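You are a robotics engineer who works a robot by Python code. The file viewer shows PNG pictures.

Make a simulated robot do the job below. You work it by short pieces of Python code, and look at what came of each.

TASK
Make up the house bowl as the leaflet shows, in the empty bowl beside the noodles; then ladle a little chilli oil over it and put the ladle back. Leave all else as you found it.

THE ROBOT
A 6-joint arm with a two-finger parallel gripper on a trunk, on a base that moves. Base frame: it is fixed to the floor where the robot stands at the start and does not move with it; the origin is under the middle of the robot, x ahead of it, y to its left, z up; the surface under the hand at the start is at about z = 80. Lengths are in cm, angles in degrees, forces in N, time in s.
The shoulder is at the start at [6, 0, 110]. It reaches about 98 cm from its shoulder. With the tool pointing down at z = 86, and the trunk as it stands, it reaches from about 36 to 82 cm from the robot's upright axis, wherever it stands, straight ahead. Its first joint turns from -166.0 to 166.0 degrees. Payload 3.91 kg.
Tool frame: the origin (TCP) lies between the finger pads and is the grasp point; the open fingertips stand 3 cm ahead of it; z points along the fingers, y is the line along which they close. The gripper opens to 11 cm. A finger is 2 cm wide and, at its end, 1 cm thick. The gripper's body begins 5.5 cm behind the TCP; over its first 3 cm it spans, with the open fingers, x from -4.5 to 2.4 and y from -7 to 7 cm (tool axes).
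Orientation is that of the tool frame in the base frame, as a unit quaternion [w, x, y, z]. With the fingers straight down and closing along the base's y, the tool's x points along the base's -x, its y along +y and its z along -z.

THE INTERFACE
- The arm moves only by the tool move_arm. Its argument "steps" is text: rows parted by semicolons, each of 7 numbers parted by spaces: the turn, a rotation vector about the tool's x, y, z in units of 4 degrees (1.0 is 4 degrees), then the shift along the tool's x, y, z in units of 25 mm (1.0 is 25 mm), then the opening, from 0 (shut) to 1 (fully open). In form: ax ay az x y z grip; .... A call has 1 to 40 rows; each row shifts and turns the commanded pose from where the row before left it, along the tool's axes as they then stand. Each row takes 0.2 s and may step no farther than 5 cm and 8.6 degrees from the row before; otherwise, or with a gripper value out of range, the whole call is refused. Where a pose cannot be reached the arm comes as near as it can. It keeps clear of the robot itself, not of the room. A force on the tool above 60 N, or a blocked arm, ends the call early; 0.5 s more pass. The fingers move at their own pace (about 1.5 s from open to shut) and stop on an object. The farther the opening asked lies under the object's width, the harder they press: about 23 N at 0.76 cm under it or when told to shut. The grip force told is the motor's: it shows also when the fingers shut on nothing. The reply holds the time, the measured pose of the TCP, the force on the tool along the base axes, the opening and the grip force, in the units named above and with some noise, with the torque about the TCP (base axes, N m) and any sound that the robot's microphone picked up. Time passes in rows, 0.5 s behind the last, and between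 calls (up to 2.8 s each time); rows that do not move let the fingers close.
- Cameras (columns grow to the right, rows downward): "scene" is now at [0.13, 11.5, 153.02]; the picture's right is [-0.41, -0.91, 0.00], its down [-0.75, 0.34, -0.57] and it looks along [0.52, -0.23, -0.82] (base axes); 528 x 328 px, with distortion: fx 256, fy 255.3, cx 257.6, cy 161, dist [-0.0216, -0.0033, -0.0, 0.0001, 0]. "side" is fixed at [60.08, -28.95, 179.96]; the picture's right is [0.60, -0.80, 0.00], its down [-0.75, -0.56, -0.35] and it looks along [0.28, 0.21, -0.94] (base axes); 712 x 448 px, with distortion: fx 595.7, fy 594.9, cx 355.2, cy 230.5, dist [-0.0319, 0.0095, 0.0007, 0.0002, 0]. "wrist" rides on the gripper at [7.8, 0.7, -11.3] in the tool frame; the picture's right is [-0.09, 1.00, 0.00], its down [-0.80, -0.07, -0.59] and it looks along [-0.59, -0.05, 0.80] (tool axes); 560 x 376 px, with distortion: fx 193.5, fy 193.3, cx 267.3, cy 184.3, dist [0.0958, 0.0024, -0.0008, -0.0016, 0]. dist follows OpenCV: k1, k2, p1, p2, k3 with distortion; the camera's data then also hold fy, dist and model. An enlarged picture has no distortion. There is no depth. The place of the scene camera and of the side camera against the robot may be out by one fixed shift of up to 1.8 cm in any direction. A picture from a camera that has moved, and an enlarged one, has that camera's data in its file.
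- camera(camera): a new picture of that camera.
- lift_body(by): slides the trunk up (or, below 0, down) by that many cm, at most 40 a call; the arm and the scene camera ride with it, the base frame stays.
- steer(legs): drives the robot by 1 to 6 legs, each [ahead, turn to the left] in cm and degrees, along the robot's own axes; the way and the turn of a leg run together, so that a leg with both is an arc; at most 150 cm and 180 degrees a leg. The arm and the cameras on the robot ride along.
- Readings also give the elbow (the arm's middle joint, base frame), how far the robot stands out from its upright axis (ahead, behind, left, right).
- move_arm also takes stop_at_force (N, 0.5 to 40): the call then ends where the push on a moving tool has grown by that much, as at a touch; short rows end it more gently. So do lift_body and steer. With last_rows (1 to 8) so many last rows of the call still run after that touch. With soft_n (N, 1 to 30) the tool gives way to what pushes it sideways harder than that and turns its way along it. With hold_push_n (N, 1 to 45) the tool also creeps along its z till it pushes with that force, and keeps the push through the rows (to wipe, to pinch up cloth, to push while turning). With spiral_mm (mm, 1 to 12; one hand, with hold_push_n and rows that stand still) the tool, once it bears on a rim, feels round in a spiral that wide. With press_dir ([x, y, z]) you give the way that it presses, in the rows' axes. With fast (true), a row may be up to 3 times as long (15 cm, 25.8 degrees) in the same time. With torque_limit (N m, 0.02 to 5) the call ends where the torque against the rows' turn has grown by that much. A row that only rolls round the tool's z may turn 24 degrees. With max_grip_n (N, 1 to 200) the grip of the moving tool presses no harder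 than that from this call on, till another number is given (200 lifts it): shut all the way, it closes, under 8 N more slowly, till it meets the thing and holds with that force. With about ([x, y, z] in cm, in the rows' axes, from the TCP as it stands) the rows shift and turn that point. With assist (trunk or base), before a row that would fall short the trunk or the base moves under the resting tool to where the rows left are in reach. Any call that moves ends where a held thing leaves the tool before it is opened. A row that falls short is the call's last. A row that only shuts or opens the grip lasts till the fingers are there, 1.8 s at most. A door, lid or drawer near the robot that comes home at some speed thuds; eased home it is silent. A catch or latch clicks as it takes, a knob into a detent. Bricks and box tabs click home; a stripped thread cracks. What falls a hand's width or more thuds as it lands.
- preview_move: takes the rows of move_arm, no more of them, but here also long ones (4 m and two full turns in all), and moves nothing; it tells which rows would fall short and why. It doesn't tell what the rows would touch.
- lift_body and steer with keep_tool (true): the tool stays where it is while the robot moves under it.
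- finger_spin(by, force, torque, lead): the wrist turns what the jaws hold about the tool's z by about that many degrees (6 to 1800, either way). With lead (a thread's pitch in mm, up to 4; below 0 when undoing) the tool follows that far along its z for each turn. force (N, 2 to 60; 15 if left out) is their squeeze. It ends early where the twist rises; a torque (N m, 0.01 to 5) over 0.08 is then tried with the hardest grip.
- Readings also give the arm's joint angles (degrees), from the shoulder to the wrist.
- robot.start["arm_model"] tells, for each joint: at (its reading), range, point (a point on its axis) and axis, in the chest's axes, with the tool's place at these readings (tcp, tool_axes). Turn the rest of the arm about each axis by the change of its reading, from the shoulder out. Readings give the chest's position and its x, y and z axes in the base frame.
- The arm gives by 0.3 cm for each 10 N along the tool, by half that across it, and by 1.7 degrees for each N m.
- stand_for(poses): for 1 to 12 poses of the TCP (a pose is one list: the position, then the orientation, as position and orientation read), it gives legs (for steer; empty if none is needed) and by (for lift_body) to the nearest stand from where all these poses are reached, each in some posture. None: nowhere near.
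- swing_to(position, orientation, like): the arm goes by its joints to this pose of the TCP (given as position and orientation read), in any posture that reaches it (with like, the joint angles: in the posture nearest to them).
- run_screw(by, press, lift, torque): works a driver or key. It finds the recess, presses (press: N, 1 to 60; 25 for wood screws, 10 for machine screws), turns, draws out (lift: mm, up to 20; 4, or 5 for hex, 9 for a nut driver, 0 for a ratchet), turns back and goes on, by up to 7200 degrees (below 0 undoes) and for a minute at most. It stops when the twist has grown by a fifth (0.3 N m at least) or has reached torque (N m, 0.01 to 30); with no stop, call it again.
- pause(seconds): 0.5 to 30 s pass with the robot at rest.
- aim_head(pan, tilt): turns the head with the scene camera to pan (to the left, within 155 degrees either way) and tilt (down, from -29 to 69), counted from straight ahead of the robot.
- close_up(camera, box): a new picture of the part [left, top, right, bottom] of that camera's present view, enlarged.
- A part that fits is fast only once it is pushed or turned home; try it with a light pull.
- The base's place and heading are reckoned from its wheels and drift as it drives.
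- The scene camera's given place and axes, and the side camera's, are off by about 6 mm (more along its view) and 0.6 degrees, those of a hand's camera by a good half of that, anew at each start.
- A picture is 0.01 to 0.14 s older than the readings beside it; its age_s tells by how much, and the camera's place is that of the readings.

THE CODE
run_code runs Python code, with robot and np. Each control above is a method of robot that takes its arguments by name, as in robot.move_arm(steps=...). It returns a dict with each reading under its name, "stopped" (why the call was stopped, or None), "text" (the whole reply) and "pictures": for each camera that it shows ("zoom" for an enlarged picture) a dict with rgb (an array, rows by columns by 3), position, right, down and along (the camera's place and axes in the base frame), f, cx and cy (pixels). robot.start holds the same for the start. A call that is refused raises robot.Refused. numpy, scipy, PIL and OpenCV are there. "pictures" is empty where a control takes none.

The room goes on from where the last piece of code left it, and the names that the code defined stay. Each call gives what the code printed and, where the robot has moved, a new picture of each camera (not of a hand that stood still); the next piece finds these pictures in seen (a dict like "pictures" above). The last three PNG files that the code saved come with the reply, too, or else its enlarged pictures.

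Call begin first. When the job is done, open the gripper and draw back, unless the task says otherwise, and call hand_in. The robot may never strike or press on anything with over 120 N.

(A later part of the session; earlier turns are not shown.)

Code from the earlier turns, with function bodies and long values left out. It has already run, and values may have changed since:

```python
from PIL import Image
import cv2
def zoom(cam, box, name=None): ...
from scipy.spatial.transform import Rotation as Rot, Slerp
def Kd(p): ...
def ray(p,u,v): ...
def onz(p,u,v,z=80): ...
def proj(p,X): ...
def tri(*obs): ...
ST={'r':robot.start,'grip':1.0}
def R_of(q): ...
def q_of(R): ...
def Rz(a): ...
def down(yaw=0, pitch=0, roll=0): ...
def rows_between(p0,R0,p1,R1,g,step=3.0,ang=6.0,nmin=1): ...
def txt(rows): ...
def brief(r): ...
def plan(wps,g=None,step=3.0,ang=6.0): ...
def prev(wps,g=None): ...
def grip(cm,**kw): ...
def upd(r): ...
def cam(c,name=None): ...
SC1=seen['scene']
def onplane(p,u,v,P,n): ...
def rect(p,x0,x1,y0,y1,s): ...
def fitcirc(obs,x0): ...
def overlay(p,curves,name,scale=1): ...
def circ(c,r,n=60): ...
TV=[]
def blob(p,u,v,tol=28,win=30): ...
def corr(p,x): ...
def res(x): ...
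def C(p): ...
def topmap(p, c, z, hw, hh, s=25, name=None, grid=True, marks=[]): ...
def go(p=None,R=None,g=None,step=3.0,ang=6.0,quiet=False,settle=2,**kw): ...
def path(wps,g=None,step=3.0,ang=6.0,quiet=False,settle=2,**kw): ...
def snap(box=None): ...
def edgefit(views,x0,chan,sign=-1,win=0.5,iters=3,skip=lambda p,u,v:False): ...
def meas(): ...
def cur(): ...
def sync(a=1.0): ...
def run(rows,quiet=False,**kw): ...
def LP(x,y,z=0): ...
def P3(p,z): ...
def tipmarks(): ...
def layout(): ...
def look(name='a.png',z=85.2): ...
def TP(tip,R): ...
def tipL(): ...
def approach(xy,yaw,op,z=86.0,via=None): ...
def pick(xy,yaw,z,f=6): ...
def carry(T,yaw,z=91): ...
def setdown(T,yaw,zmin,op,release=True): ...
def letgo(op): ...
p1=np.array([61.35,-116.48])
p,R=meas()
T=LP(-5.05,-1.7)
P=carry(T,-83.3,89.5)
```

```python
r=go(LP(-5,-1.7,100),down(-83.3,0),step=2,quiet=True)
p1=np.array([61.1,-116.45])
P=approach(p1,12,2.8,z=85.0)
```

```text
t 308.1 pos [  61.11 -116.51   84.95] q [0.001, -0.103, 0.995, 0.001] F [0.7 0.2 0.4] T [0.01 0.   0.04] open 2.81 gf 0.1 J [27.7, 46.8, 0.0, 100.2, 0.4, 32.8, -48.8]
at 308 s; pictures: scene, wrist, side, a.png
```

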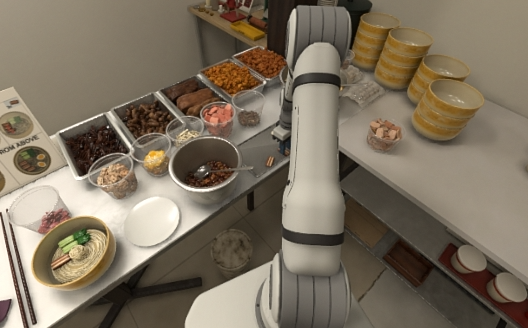

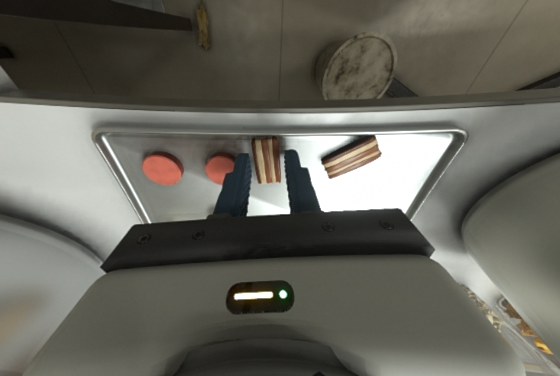

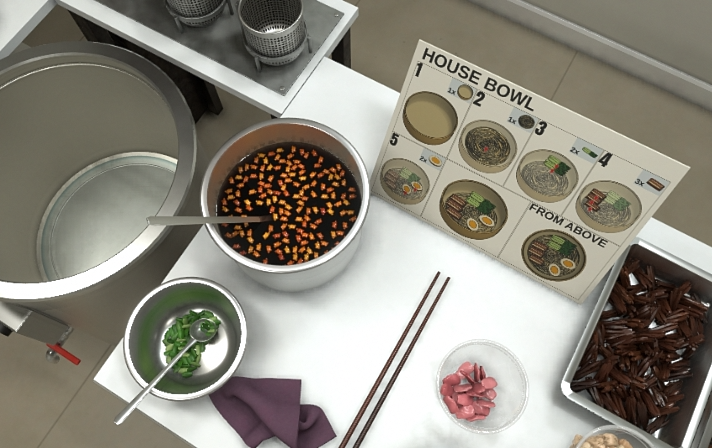

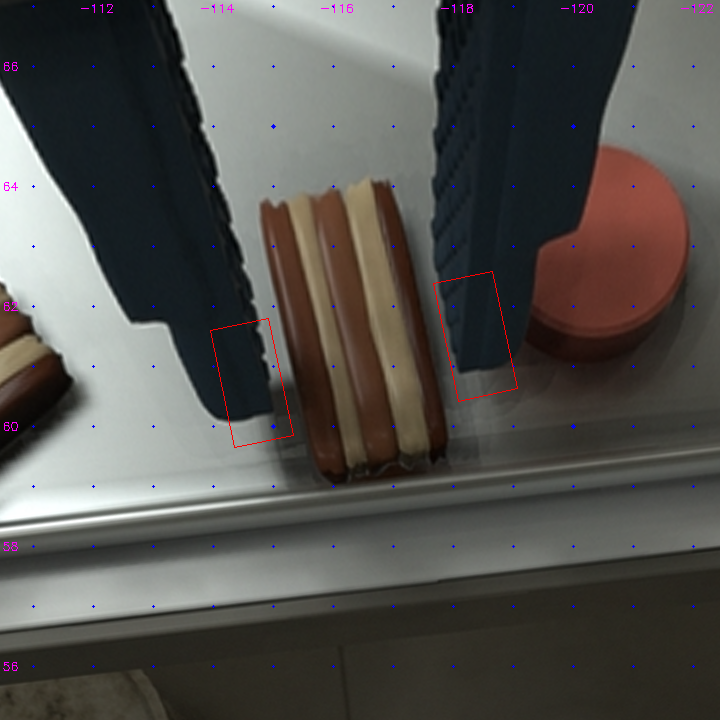

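```python
def pick(xy,yaw,z,f=6,wmin=1.5):
    R=down(yaw,0)
    r=go(P3(xy,z),R,step=0.15,stop_at_force=2.5)
    if r['stopped'] and r['position'][2]>z+0.2: print('touched early'); return False
    r=grip(0,max_grip_n=f)
    r=upd(robot.pause(seconds=0.7)); ST['gz']=r['position'][2]
    if r['opening']<wmin: print('missed'); return False
    r=go(P3(xy,z+4),R,step=0.8)
    return r['opening']>wmin
p1=np.array([60.85,-116.48])
r=go(P3(p1,84.8),down(12,0))
ok=pick(p1,12,83.8)
P=snap([150,40,390,215]);p,R=meas()
topmap(P[1],p,81.3+p[2]-ST['gz'],5,5,50,'b.png',marks=tipmarks());
```

```text
t 308.8 pos [  61.01 -116.6    84.93] q [0.001, -0.104, 0.995, 0.0] F [ 0.6 -0.6 -0.2] T [-0.01 -0.02  0.  ] open 2.81 gf 0.2 J [27.9, 46.9, 0.0, 100.6, 0.4, 32.4, -49.0] 
t 310.6 pos [  60.87 -116.49   83.98] q [0.001, -0.104, 0.995, 0.001] F [-0.1 -0.1  0.6] T [0.01 0.02 0.02] open 2.81 gf 0.1 J [27.8, 47.9, 0.0, 100.5, 0.4, 31.5, -49.0] 
t 311.6 pos [  61.05 -116.3    83.89] q [-0.001, -0.104, 0.995, -0.002] F [ 0.  -0.1  1.3] T [-0.01  0.01  0.02] open 2.17 gf 6.5 J [27.6, 48.0, 0.0, 100.4, -0.6, 31.4, -48.1] 
t 312.3 pos [  61.05 -116.3    83.89] q [-0.001, -0.104, 0.995, -0.002] F [-0.7  0.4  0.8] T [ 0.01  0.03 -0.02] open 2.17 gf 6.2 J [27.6, 48.0, 0.0, 100.4, -0.6, 31.4, -48.1] 
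t 313.8 pos [  60.87 -116.57   87.82] q [-0.001, -0.104, 0.995, -0.002] F [-0.1 -0.3 -0.1] T [ 0.01  0.03 -0.02] open 2.17 gf 5.1 J [27.7, 43.6, 0.0, 101.0, -0.5, 35.3, -48.3]
at 314 s; pictures: scene, wrist, side, b.png
```

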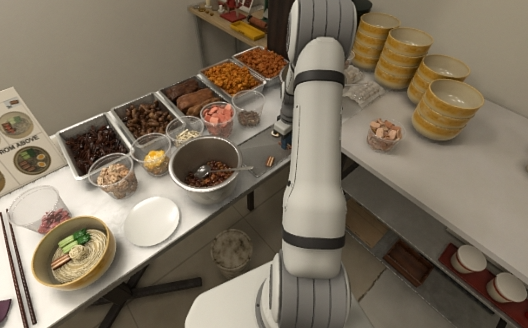

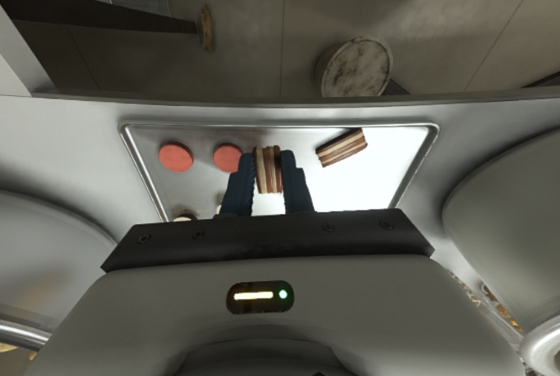

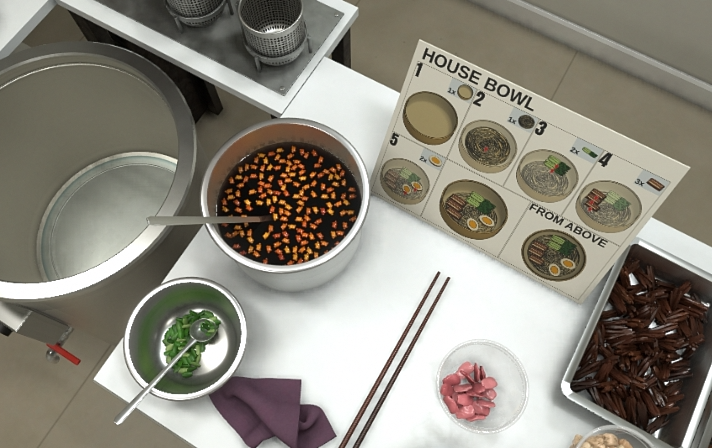

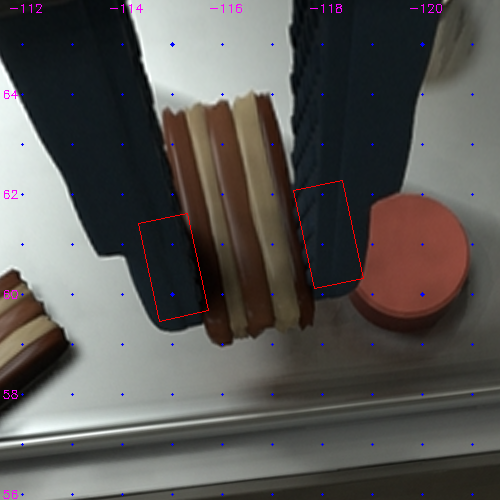

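```python
T=LP(-5.35,-1.75)
P=carry(T,-83.3,89.3)
topmap(P[1],T,85.5,6,6,50,'c.png',marks=tipmarks()+layout());
```

```text
t 328.4 pos [ 57.74 -39.69  89.38] q [-0.002, 0.663, 0.749, -0.001] F [-0.3 -0.2  0.1] T [-0.01 -0.02 -0.01] open 2.17 gf 6.3 J [-56.0, 47.4, 0.0, 89.7, 0.3, 43.0, 130.0] 
tip [-5.32 -1.66 86.38]
at 328 s; pictures: scene, wrist, side, a.png, c.png
```

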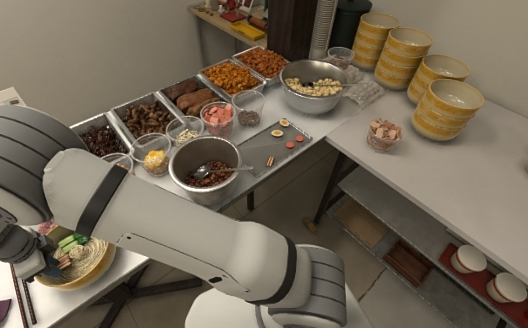

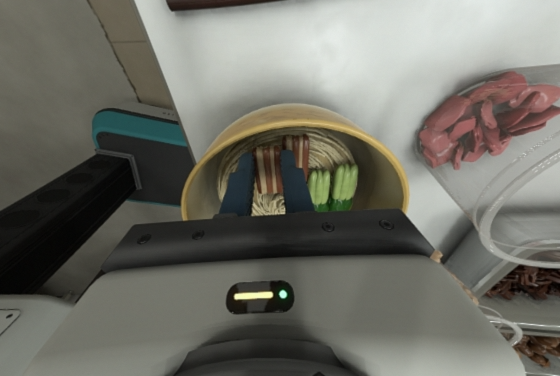

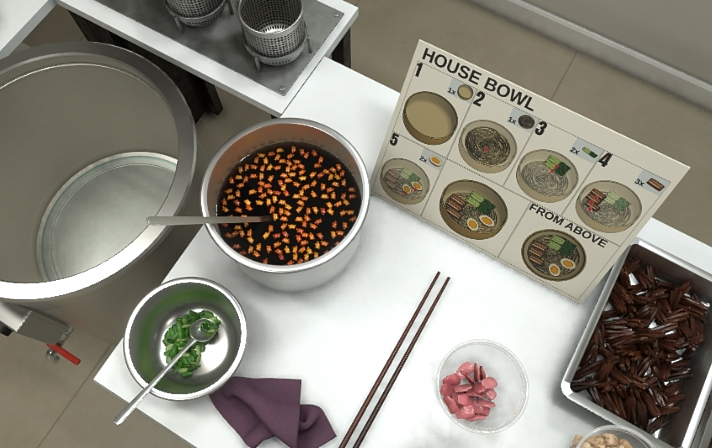

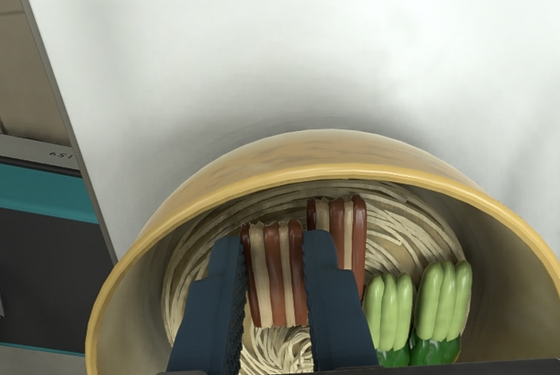

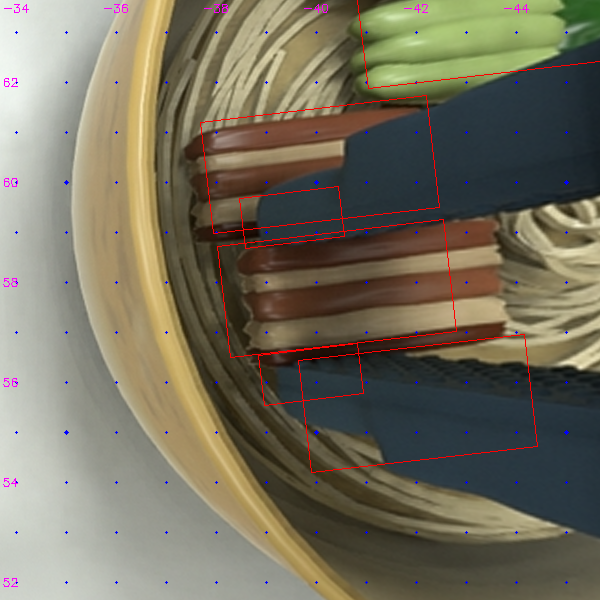

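```python
T=LP(-5.38,-1.78)
setdown(T,-83.3,88.45,2.9)
r=go(LP(0,2,99),down(-30,0),step=2,settle=0,quiet=True)
r=go(LP(0,1,99),down(6.7,0),step=2,g=1.0,settle=4)
P=look()
```

```text
t 330.5 pos [ 57.6  -39.56  88.31] q [0.004, 0.663, 0.748, 0.0] F [ 0.8 -0.4  0.7] T [ 0.04 -0.03 -0.01] open 2.17 gf 5.7 J [-56.4, 48.2, 0.0, 89.9, -0.4, 42.0, 130.9] 
tip [-5.45 -1.76 85.31]
t 331.0 pos [ 57.6  -39.56  88.32] q [0.004, 0.663, 0.748, 0.0] F [ 0.4 -0.5  0.1] T [0.01 0.03 0.02] open 2.17 gf 5.8 J [-56.4, 48.2, 0.0, 89.9, -0.4, 42.0, 130.9] 
t 331.5 pos [ 57.46 -39.59  88.4 ] q [0.002, 0.667, 0.745, 0.0] F [-0.2  0.   0.3] T [0.01 0.02 0.07] open 2.84 gf 0.0 J [-56.4, 48.1, 0.0, 89.8, -0.4, 42.1, 131.4] 
t 334.0 pos [ 57.34 -39.62  92.53] q [0.002, 0.667, 0.745, 0.0] F [-0.5 -0.4  0.3] T [ 0.01 -0.01  0.  ] open 2.84 gf 0.1 J [-56.5, 44.3, 0.0, 89.8, -0.4, 45.9, 131.4] 
t 338.5 pos [ 61.   -44.68  98.9 ] q [0.0, -0.056, 0.998, -0.001] F [-1.   0.1  0. ] T [ 0.   -0.02  0.  ] open 10.98 gf 0.0 J [-50.5, 37.7, 0.0, 90.6, -0.1, 51.8, 35.1]
at 339 s; pictures: scene, wrist, side, a.png
```

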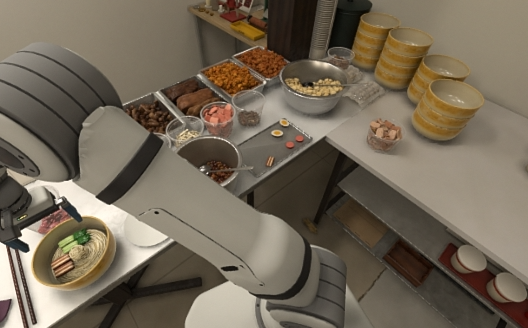

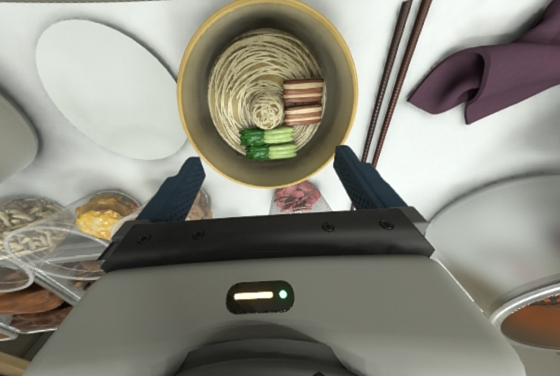

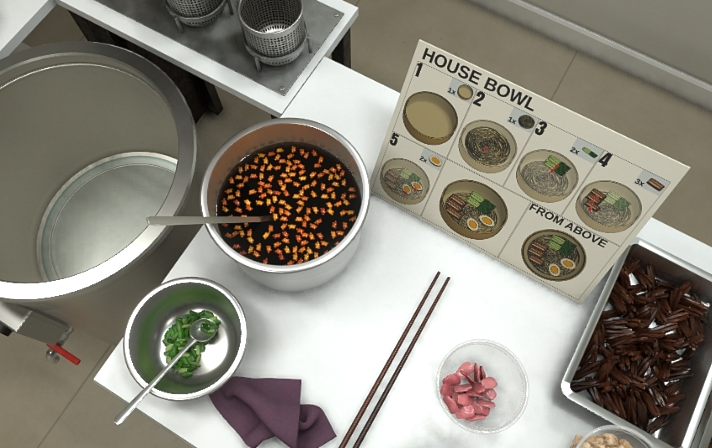

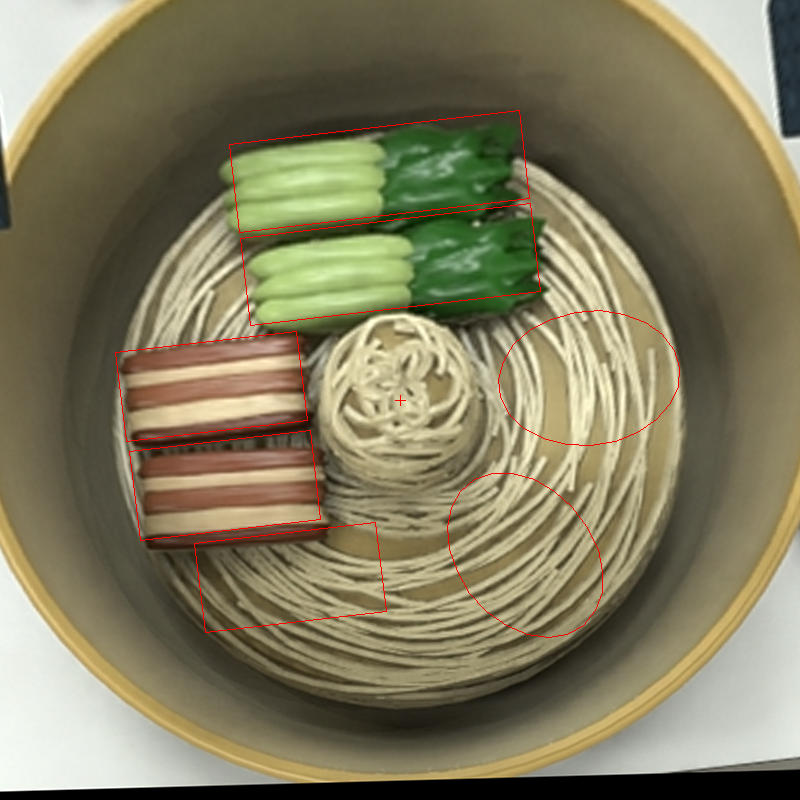

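```python
ax=np.array([np.cos(np.radians(-52.2)),np.sin(np.radians(-52.2))]); nx=np.array([-ax[1],ax[0]])
p2=np.array([60.62,-109.1])+1.45*ax+0.1*nx
P=approach(p2,-52.2,2.9,z=85.3)
```

```text
t 350.2 pos [  61.62 -110.     85.21] q [-0.002, 0.442, 0.897, -0.001] F [ 0.4 -0.3 -0.6] T [0. 0. 0.] open 2.93 gf 0.1 J [21.6, 44.0, 0.0, 106.7, -0.2, 29.5, 22.1]
at 350 s; pictures: scene, wrist, side, a.png
```

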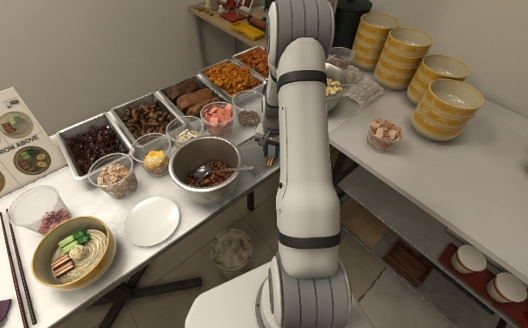

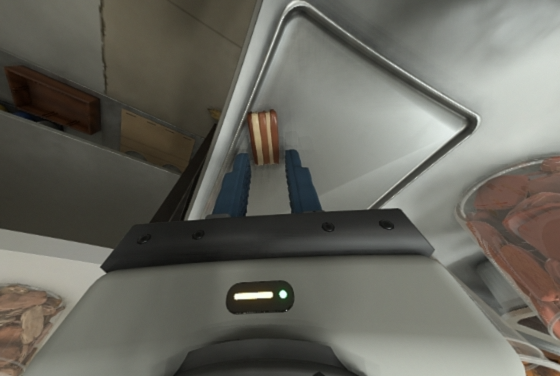

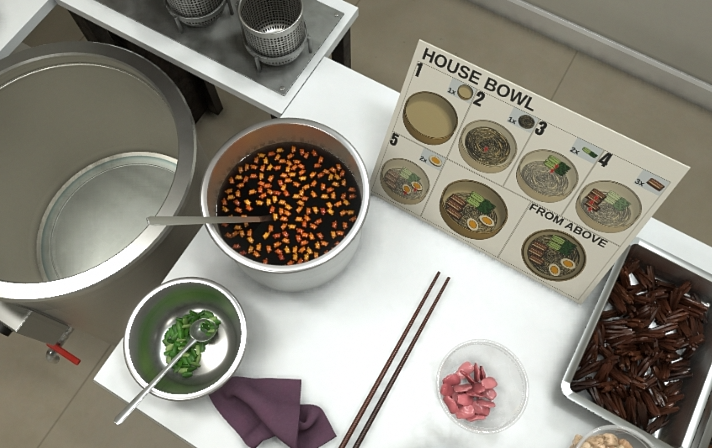

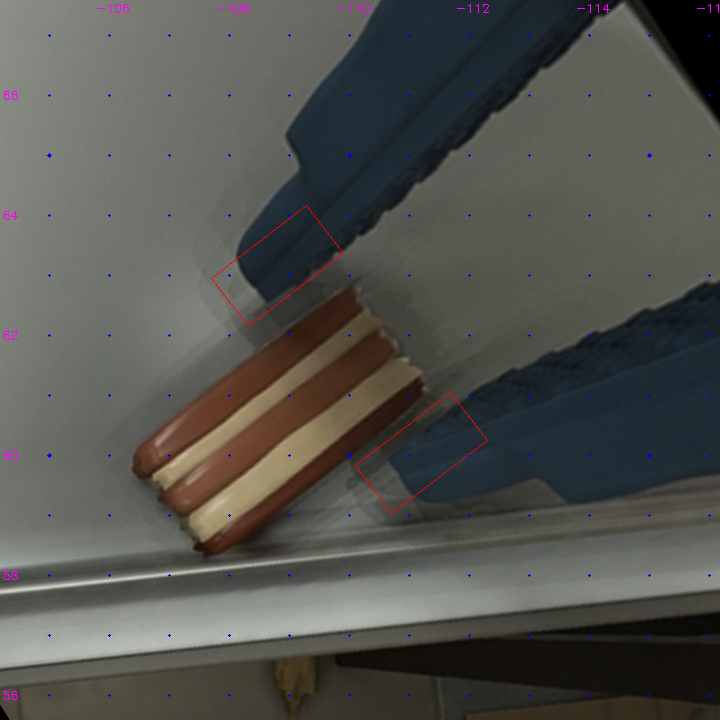

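```python
p2=np.array([61.55,-110.1])
ok=pick(p2,-52.2,83.7)
if ok:
    q2=np.array([66,-112.0])
    r=go(P3(q2,85.5),down(-20,0),step=1.5)
    r=go(P3(q2,83.4),down(-20,0),step=0.12,stop_at_force=2.2)
    letgo(3.6)
    ax=np.array([np.cos(np.radians(-20)),np.sin(np.radians(-20))])
    q3=q2-1.55*ax
    r=go(P3(q3,85.5),down(-20,0),step=1.0)
    P=snap([150,40,390,215]);topmap(P[1],q3,81.3,6,6,60,'a.png',marks=tipmarks())
```

```text
t 352.9 pos [  61.61 -110.2    83.69] q [-0.002, 0.442, 0.897, -0.001] F [0.4 0.5 0.6] T [0.01 0.02 0.  ] open 2.93 gf 0.1 J [21.6, 45.9, 0.0, 106.1, -0.2, 28.2, 22.1] 
t 354.0 pos [  61.5  -110.19   83.72] q [-0.001, 0.439, 0.899, 0.003] F [-0.4 -1.2  0.3] T [-0.02  0.05  0.03] open 2.16 gf 6.7 J [21.9, 45.8, 0.0, 106.2, 0.7, 28.1, 20.6] 
t 354.7 pos [  61.5  -110.19   83.72] q [-0.001, 0.439, 0.899, 0.003] F [-0.1  0.2  0.7] T [-0.01  0.01 -0.02] open 2.16 gf 6.6 J [21.9, 45.8, 0.0, 106.2, 0.7, 28.1, 20.6] 
t 356.2 pos [  61.72 -110.2    87.59] q [-0.001, 0.439, 0.899, 0.003] F [-0.4  0.7 -0.1] T [ 0.03 -0.01  0.01] open 2.16 gf 5.9 J [21.9, 41.4, 0.0, 106.6, 0.7, 32.1, 20.7] 
t 357.9 pos [  65.98 -112.     85.42] q [0.0, 0.173, 0.985, -0.001] F [ 0.7 -0.2 -0.1] T [0. 0. 0.] open 2.16 gf 6.6 J [21.0, 47.9, 0.0, 96.7, -0.1, 35.3, -9.9] 
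t 361.8 pos [  66.07 -111.89   83.74] q [0.001, 0.174, 0.985, -0.001] F [ 0.6 -0.3  0. ] T [-0.01 -0.06 -0.01] open 2.16 gf 6.4 J [21.0, 49.8, 0.0, 96.6, -0.1, 33.6, -9.8] STOP:stopped in row 17: the force on the tool changed by as much as was asked; the commanded pose now lies on the row's line, as far along as the tool got
t 362.4 pos [  66.08 -111.88   83.71] q [0.001, 0.174, 0.985, -0.001] F [ 0.4 -0.3 -0.1] T [ 0.01 -0.01  0.03] open 3.55 gf 0.1 J [21.0, 49.8, 0.0, 96.6, -0.1, 33.5, -9.8] 
t 365.1 pos [  66.1  -111.93   87.73] q [0.001, 0.174, 0.985, -0.001] F [-0.1  0.1  0.3] T [ 0.   -0.01  0.  ] open 3.55 gf 0.1 J [21.0, 45.5, 0.0, 97.0, -0.1, 37.4, -9.9] 
t 366.4 pos [  64.56 -111.61   85.7 ] q [0.001, 0.174, 0.985, -0.001] F [-0.2 -0.5 -0.3] T [0.02 0.01 0.01] open 3.55 gf 0.1 J [21.5, 46.3, 0.0, 100.2, -0.1, 33.4, -10.4]
at 366 s; pictures: scene, wrist, side, a.png
```

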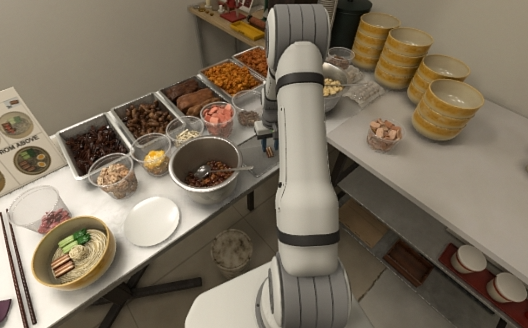

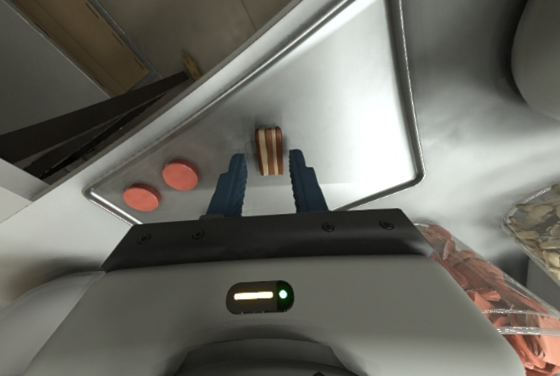

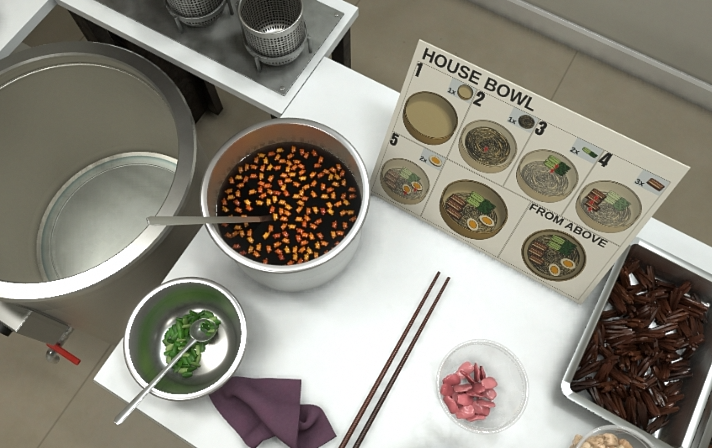

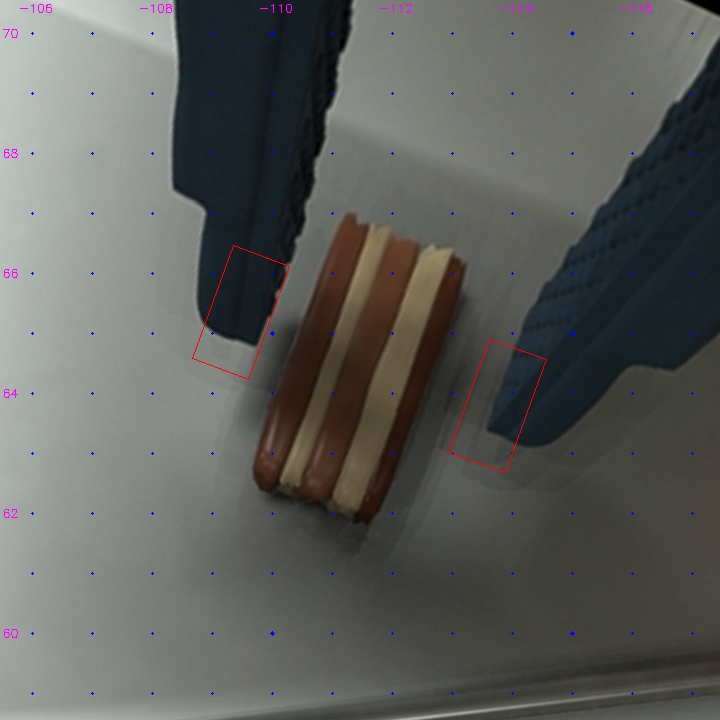

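```python
ok=pick(np.array([64.45,-111.4]),-20,83.82)
if ok:
    P=snap([150,40,390,215]);p,R=meas()
    topmap(P[1],p,81.3+p[2]-ST['gz'],5,5,50,'b.png',marks=tipmarks())
    T=LP(-3.3,-4.5)
    P=carry(T,-83.3,89.3)
    topmap(P[1],T,85.5,6,6,50,'c.png',marks=tipmarks()+layout());
```

```text
t 369.2 pos [  64.47 -111.41   83.58] q [0.0, 0.174, 0.985, -0.001] F [ 0.  -0.7 -0.6] T [-0.03  0.03  0.01] open 3.55 gf 0.1 J [21.3, 48.4, 0.0, 100.1, -0.1, 31.5, -10.2] 
t 371.1 pos [  64.48 -111.34   83.69] q [0.0, 0.174, 0.985, -0.001] F [-0.3 -0.4  2.7] T [-0.01  0.01 -0.01] open 2.18 gf 6.5 J [21.3, 48.3, 0.0, 100.0, -0.2, 31.6, -10.1] 
t 371.8 pos [  64.48 -111.34   83.69] q [0.0, 0.174, 0.985, -0.001] F [-0.5 -0.8  1.2] T [-0.02 -0.03 -0.04] open 2.18 gf 6.1 J [21.3, 48.3, 0.0, 100.0, -0.2, 31.6, -10.1] 
t 373.5 pos [  64.39 -111.38   87.82] q [0.0, 0.174, 0.985, -0.001] F [-0.3  1.3 -0.6] T [0.02 0.01 0.01] open 2.18 gf 6.0 J [21.4, 43.7, 0.0, 100.9, -0.1, 35.3, -10.2] 
t 387.5 pos [ 55.13 -42.04  89.39] q [0.0, 0.666, 0.746, -0.001] F [0.3 0.3 0.4] T [-0.01 -0.01  0.  ] open 2.18 gf 6.0 J [-56.5, 43.7, 0.0, 97.4, -0.1, 39.0, 131.1] 
tip [-3.29 -4.52 86.39]
at 388 s; pictures: scene, wrist, side, b.png, a.png, c.png
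```

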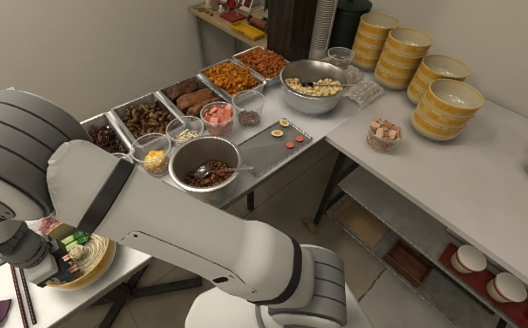

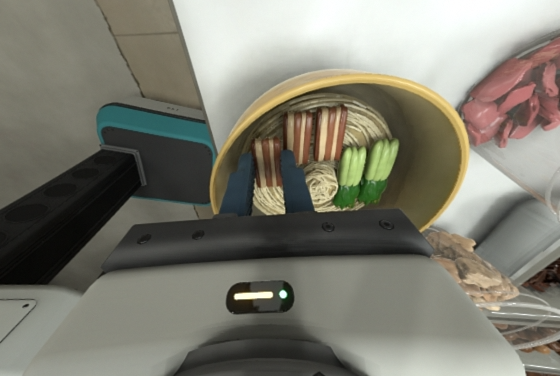

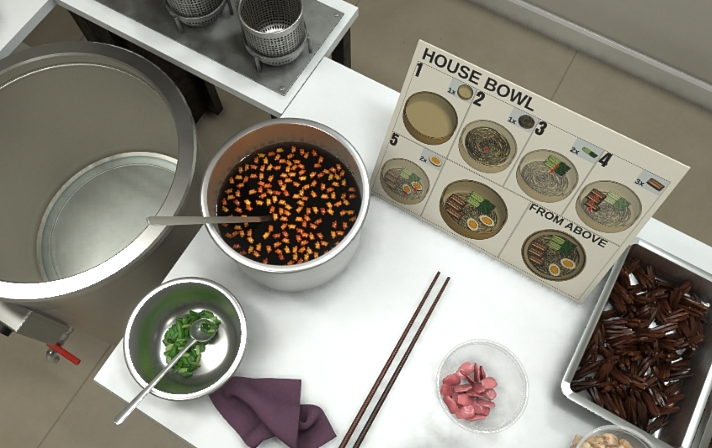

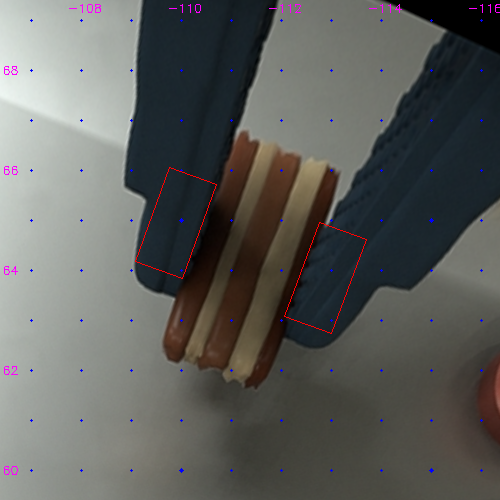

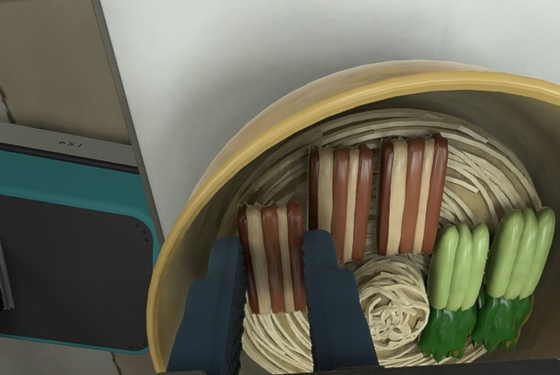

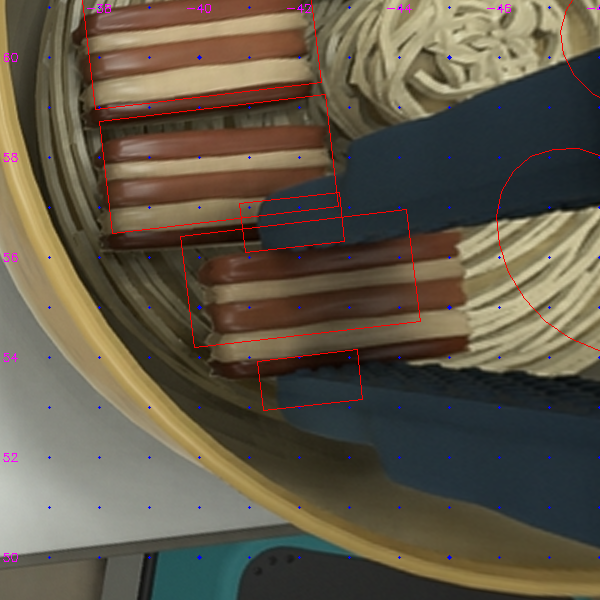

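```python
R=down(-83.3,0)
r=go(LP(-3.3,-4.55,88.42),R,step=0.1,stop_at_force=2.2);print(tipL())
if r['stopped']: r=go(cur()[0]+[0,0,0.12],R);print(tipL())
z=cur()[0][2]
r=go(LP(-3.3,-3.95,z),R,step=0.08,stop_at_force=2.2);print(tipL())
r=go(LP(-3.3,-4.1,z),R);print(tipL())
letgo(2.9)
r=go(LP(0,2,99),down(-30,0),step=2,settle=0,quiet=True)
r=go(LP(0,1,99),down(6.7,0),step=2,g=1.0,settle=4)
P=look()
```

```text
t 389.9 pos [ 55.06 -42.01  88.32] q [0.0, 0.666, 0.746, -0.002] F [-0.2  0.4  1. ] T [ 0.01  0.01 -0.01] open 2.18 gf 6.1 J [-56.4, 44.6, 0.0, 97.5, -0.1, 38.0, 131.1] 
[-3.32 -4.59 85.32]
t 392.6 pos [ 55.63 -41.92  88.4 ] q [0.001, 0.664, 0.747, 0.001] F [-0.1 -0.8 -0.1] T [0.02 0.03 0.02] open 2.18 gf 6.8 J [-56.0, 45.0, 0.0, 96.5, 0.0, 38.4, 130.4] 
[-3.35 -4.   85.4 ]
t 393.3 pos [ 55.63 -41.92  88.39] q [0.001, 0.664, 0.747, 0.001] F [-0.7  0.2 -1.4] T [-0.02 -0.01 -0.02] open 2.18 gf 6.5 J [-56.0, 45.0, 0.0, 96.5, 0.0, 38.4, 130.4] 
[-3.35 -4.   85.39]
t 393.9 pos [ 55.77 -41.98  88.56] q [0.001, 0.664, 0.747, 0.001] F [-0.6  0.5 -0.1] T [-0.02 -0.02  0.  ] open 2.85 gf 0.1 J [-56.0, 44.9, 0.0, 96.5, 0.0, 38.5, 130.4] 
t 397.1 pos [ 55.61 -42.03  92.38] q [0.001, 0.664, 0.747, 0.0] F [-0.5 -0.7 -0.5] T [-0.05  0.   -0.01] open 2.85 gf 0.1 J [-56.1, 41.0, 0.0, 96.6, 0.0, 42.3, 130.5] 
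t 401.5 pos [ 61.03 -44.67  98.92] q [0.001, -0.058, 0.998, 0.001] F [-0.5  0.1 -0.4] T [-0.02  0.02  0.02] open 11.01 gf 0.0 J [-50.4, 37.6, 0.0, 90.7, 0.0, 51.6, 34.8]
at 402 s; pictures: scene, wrist, side, a.png
```

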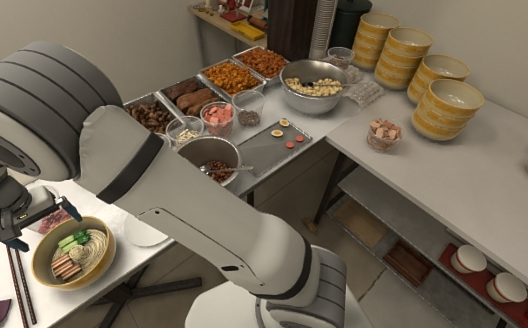

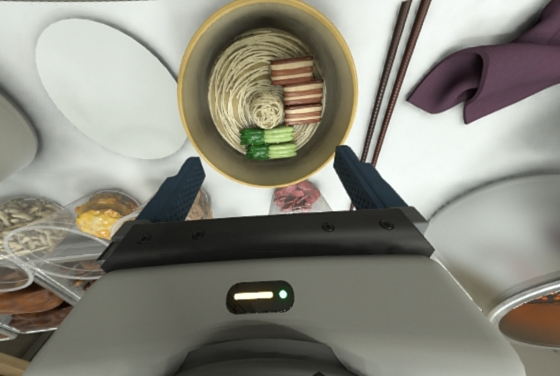

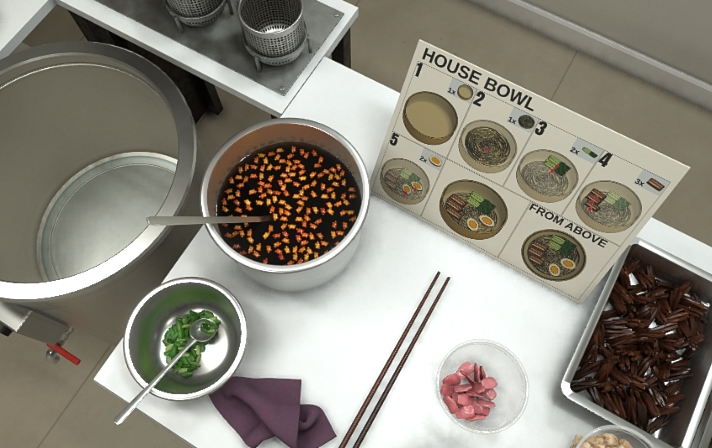

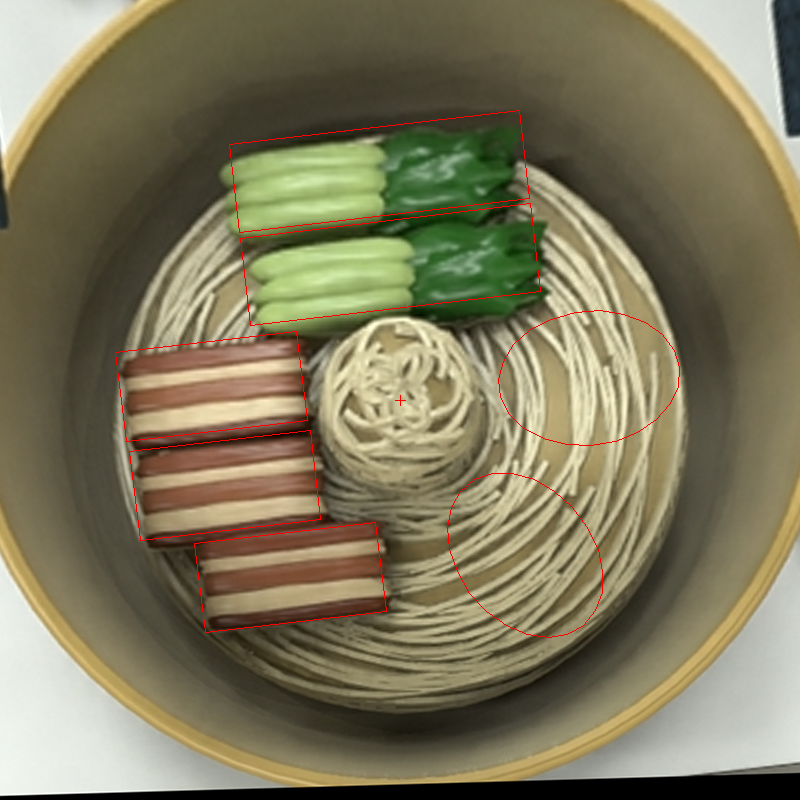

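```python
a=topmap(C(TV[0][1]),[72,-122.5],82.25,6.5,6,40);b=topmap(C(TV[2][1]),[72,-122.5],82.25,6.5,6,40)
Image.fromarray(np.hstack([a,b])).save('a.png')
Image.fromarray(cv2.resize(TV[6][0]['rgb'],None,fx=1.5,fy=1.5)).save('b.png')
SC=seen['scene']
bb=fitcirc([(TV[0][0],[(5,109),(60,115),(110,150),(140,195)]),(TV[6][0],[(5,160),(60,162),(120,180),(145,200)]),(SC1,[(279,75),(300,61),(330,97),(300,95)])],[80,-146,92,14]);print(bb)
overlay(TV[0][0],[circ(bb[0][:3],bb[0][3],120)],'c.png',1.5);
```

```text
(array([  78.52, -142.25,   95.48,   13.78]), np.float64(0.8833647055190914))
at 402 s; pictures: a.png, b.png, c.png
```

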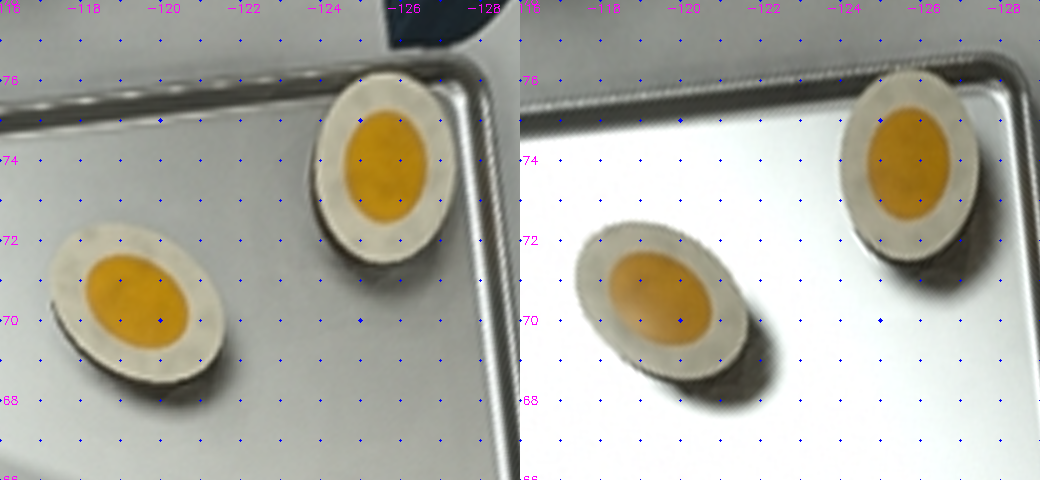

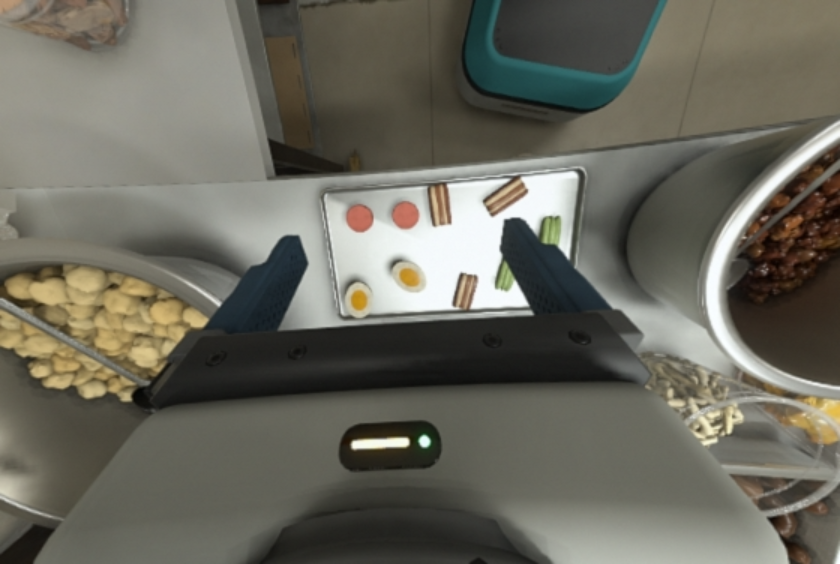

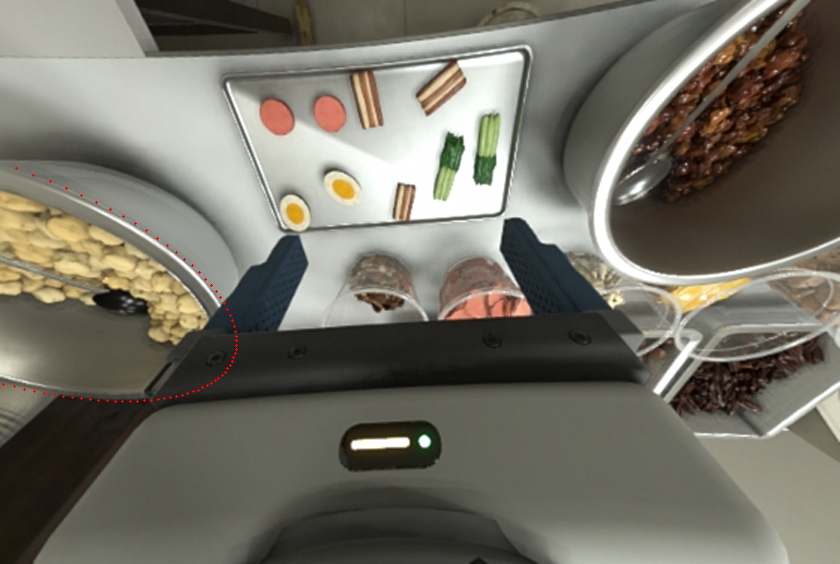

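```python
r=path([(LP(0,1,108),down(6.7,0)),([66,-112,110],down(-20,0)),([74,-126,110],down(-60,0))],g=1.0)
E1=snap([60,0,480,215])
r=go([74,-126,110],down(0,0));E2=snap([60,0,480,215])
r=go([76,-136,110],down(0,0));E3=snap([60,0,480,215])
r=go([76,-118,108],down(0,0));E4=snap([60,0,480,215])
Image.fromarray(np.vstack([np.hstack([E1[0]['rgb'],E2[0]['rgb']]),np.hstack([E3[0]['rgb'],E4[0]['rgb']])])).save('a.png')
```

```text
t 409.1 pos [  74.03 -126.01  110.02] q [-0.002, 0.5, 0.866, 0.0] F [0.  0.  0.7] T [ 0.01 -0.01  0.  ] open 11.01 gf 0.0 J [27.6, 52.5, 0.0, 44.6, -0.1, 83.1, 23.4] 
t 411.8 pos [  74.16 -126.04  110.02] q [-0.002, 0.0, 1.0, 0.0] F [ 0.9 -0.4 -0.5] T [-0.01  0.   -0.01] open 11.01 gf 0.0 J [27.5, 52.3, 0.0, 45.0, -0.2, 82.8, -36.4] 
!! off by [-1.19  5.39  0.08]
t 412.9 pos [  74.81 -130.61  110.08] q [0.001, 0.002, 1.0, -0.002] F [-0.5  0.1  0.3] T [-0.01 -0.02  0.  ] open 11.01 gf 0.0 J [30.0, 68.7, 0.0, 12.3, -0.2, 98.9, -38.8] 
    out of reach, approached as far as the arm can: row 3 (row 3: the arm is stretched; short by 2.6 cm and 0.0 degrees)
!! off by [-0.84  3.73  0.05]
t 414.8 pos [  75.16 -114.27  108.05] q [-0.001, 0.002, 1.0, 0.0] F [ 0.2 -0.1  0.1] T [ 0.01 -0.03 -0.03] open 11.01 gf 0.1 J [18.8, 42.2, 0.0, 66.9, -0.2, 70.9, -27.4]
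at 415 s; pictures: scene, wrist, side, a.png
```

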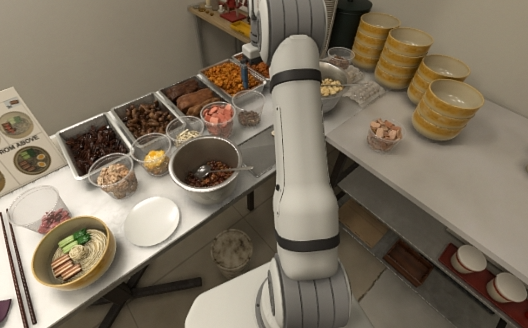

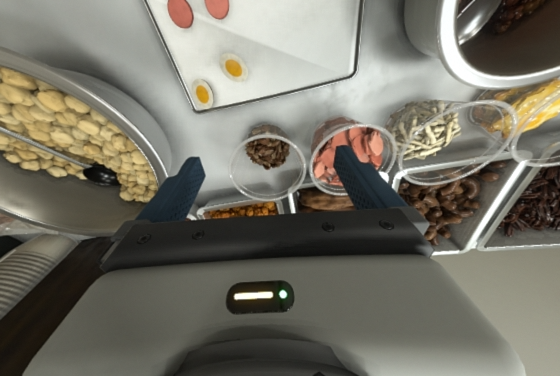

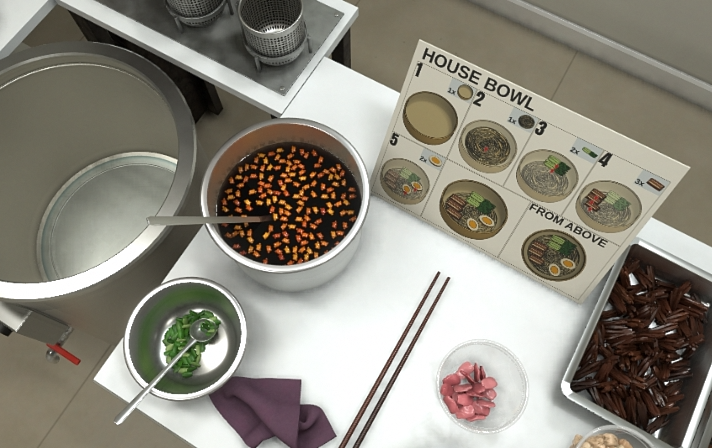

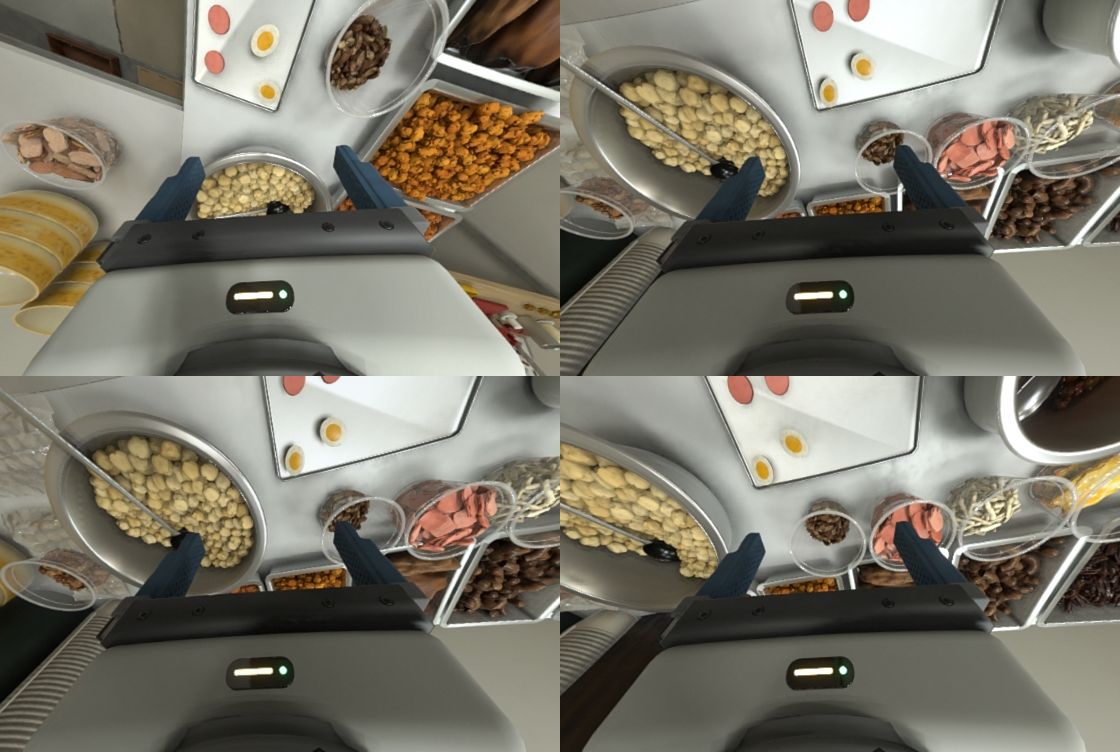

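```python
sync(1.0)
def run(rows,quiet=False,**kw):
    for i in range(0,len(rows),40):
        ch=rows[i:i+40]
        r=robot.move_arm(steps=txt(ch),**kw); ST['r']=r
        p,R=ST['cmd']
        for w in ch:
            p=p+R.apply(np.array(w[3:6])*2.5);R=R*Rot.from_rotvec(np.radians(np.array(w[:3])*4))
        ST['cmd']=(p,R)
        if r['stopped']:
            sync(1.0);break
        if 'out of reach' in r['text'] or 'short by' in r['text']:
            sync(1.0);brief(r);raise RuntimeError('row fell short')
    else:
        pm,Rm=meas()
        settled=np.allclose(rows[-1][:6],0)
        if np.linalg.norm(pm-ST['cmd'][0])>1.0: print('!! off by',pm-ST['cmd'][0])
        if np.linalg.norm(r['wrist_force'])<4 and settled: sync(0.3)
    if not quiet: brief(r)
    return r
bb=fitcirc([(E1[0],[(250,152),(215,160),(300,165),(328,195)]),(E2[0],[(240,165),(215,105),(160,65),(90,46),(30,70),(30,130),(90,195),(225,212)]),(E3[0],[(266,150),(240,95),(180,52),(110,36),(55,65),(50,120),(100,190),(245,205)])],[79,-145,92,14]);print(bb)
t1=fitcirc([(E1[0],[(324,80),(345,117),(400,100),(440,35),(350,20)]),(E2[0],[(295,160),(330,128),(371,150),(330,196)]),(E4[0],[(231,165),(268,134),(305,165),(268,201)]),(E3[0],[(321,152),(360,120),(406,145)])],[84,-116,91,6.5]);print(t1)
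im=[overlay(E[0],[circ(bb[0][:3],bb[0][3],120),circ(t1[0][:3],t1[0][3])],'a.png') for E in (E1,E2,E3,E4)]
Image.fromarray(np.vstack([np.hstack(im[:2]),np.hstack(im[2:])])).save('a.png')
```

```text
(array([  81.26, -146.65,   92.27,   15.3 ]), np.float64(0.559462236739992))
(array([  84.83, -115.47,   91.12,    6.69]), np.float64(0.33137083654670596))
at 415 s; pictures: a.png
```

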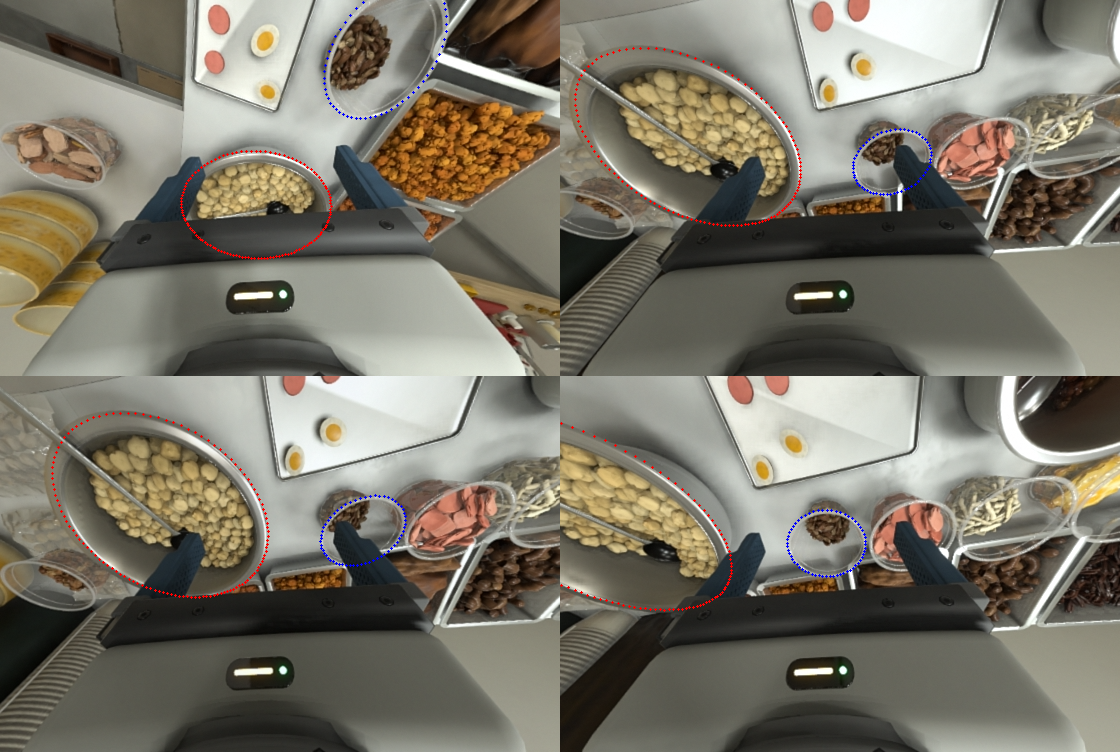

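```python
def dirv(a): return np.array([np.cos(np.radians(a)),np.sin(np.radians(a))])
e1=np.array([70.47,-119.48])+0.25*dirv(-126)
r=go([70,-118,104],down(-60,0),settle=0)
P=approach(e1,-126,4.8,z=86.5)
topmap(P[1],e1,82.25,6,6,60,'a.png',marks=tipmarks());
```

```text
t 417.1 pos [  70.2  -118.16  103.77] q [0.0, 0.497, 0.868, 0.002] F [-0.1  0.3 -0.1] T [ 0.02  0.   -0.04] open 11.01 gf 0.1 J [24.0, 40.5, 0.0, 76.9, 0.1, 62.6, 26.6] 
t 427.3 pos [  70.34 -119.58   86.3 ] q [-0.001, 0.89, 0.456, 0.003] F [ 0.4 -0.3  0.1] T [-0.01 -0.02 -0.03] open 4.94 gf 0.1 J [25.2, 55.5, 0.0, 78.0, 0.6, 46.6, 91.2]
at 427 s; pictures: scene, wrist, side, a.png
```

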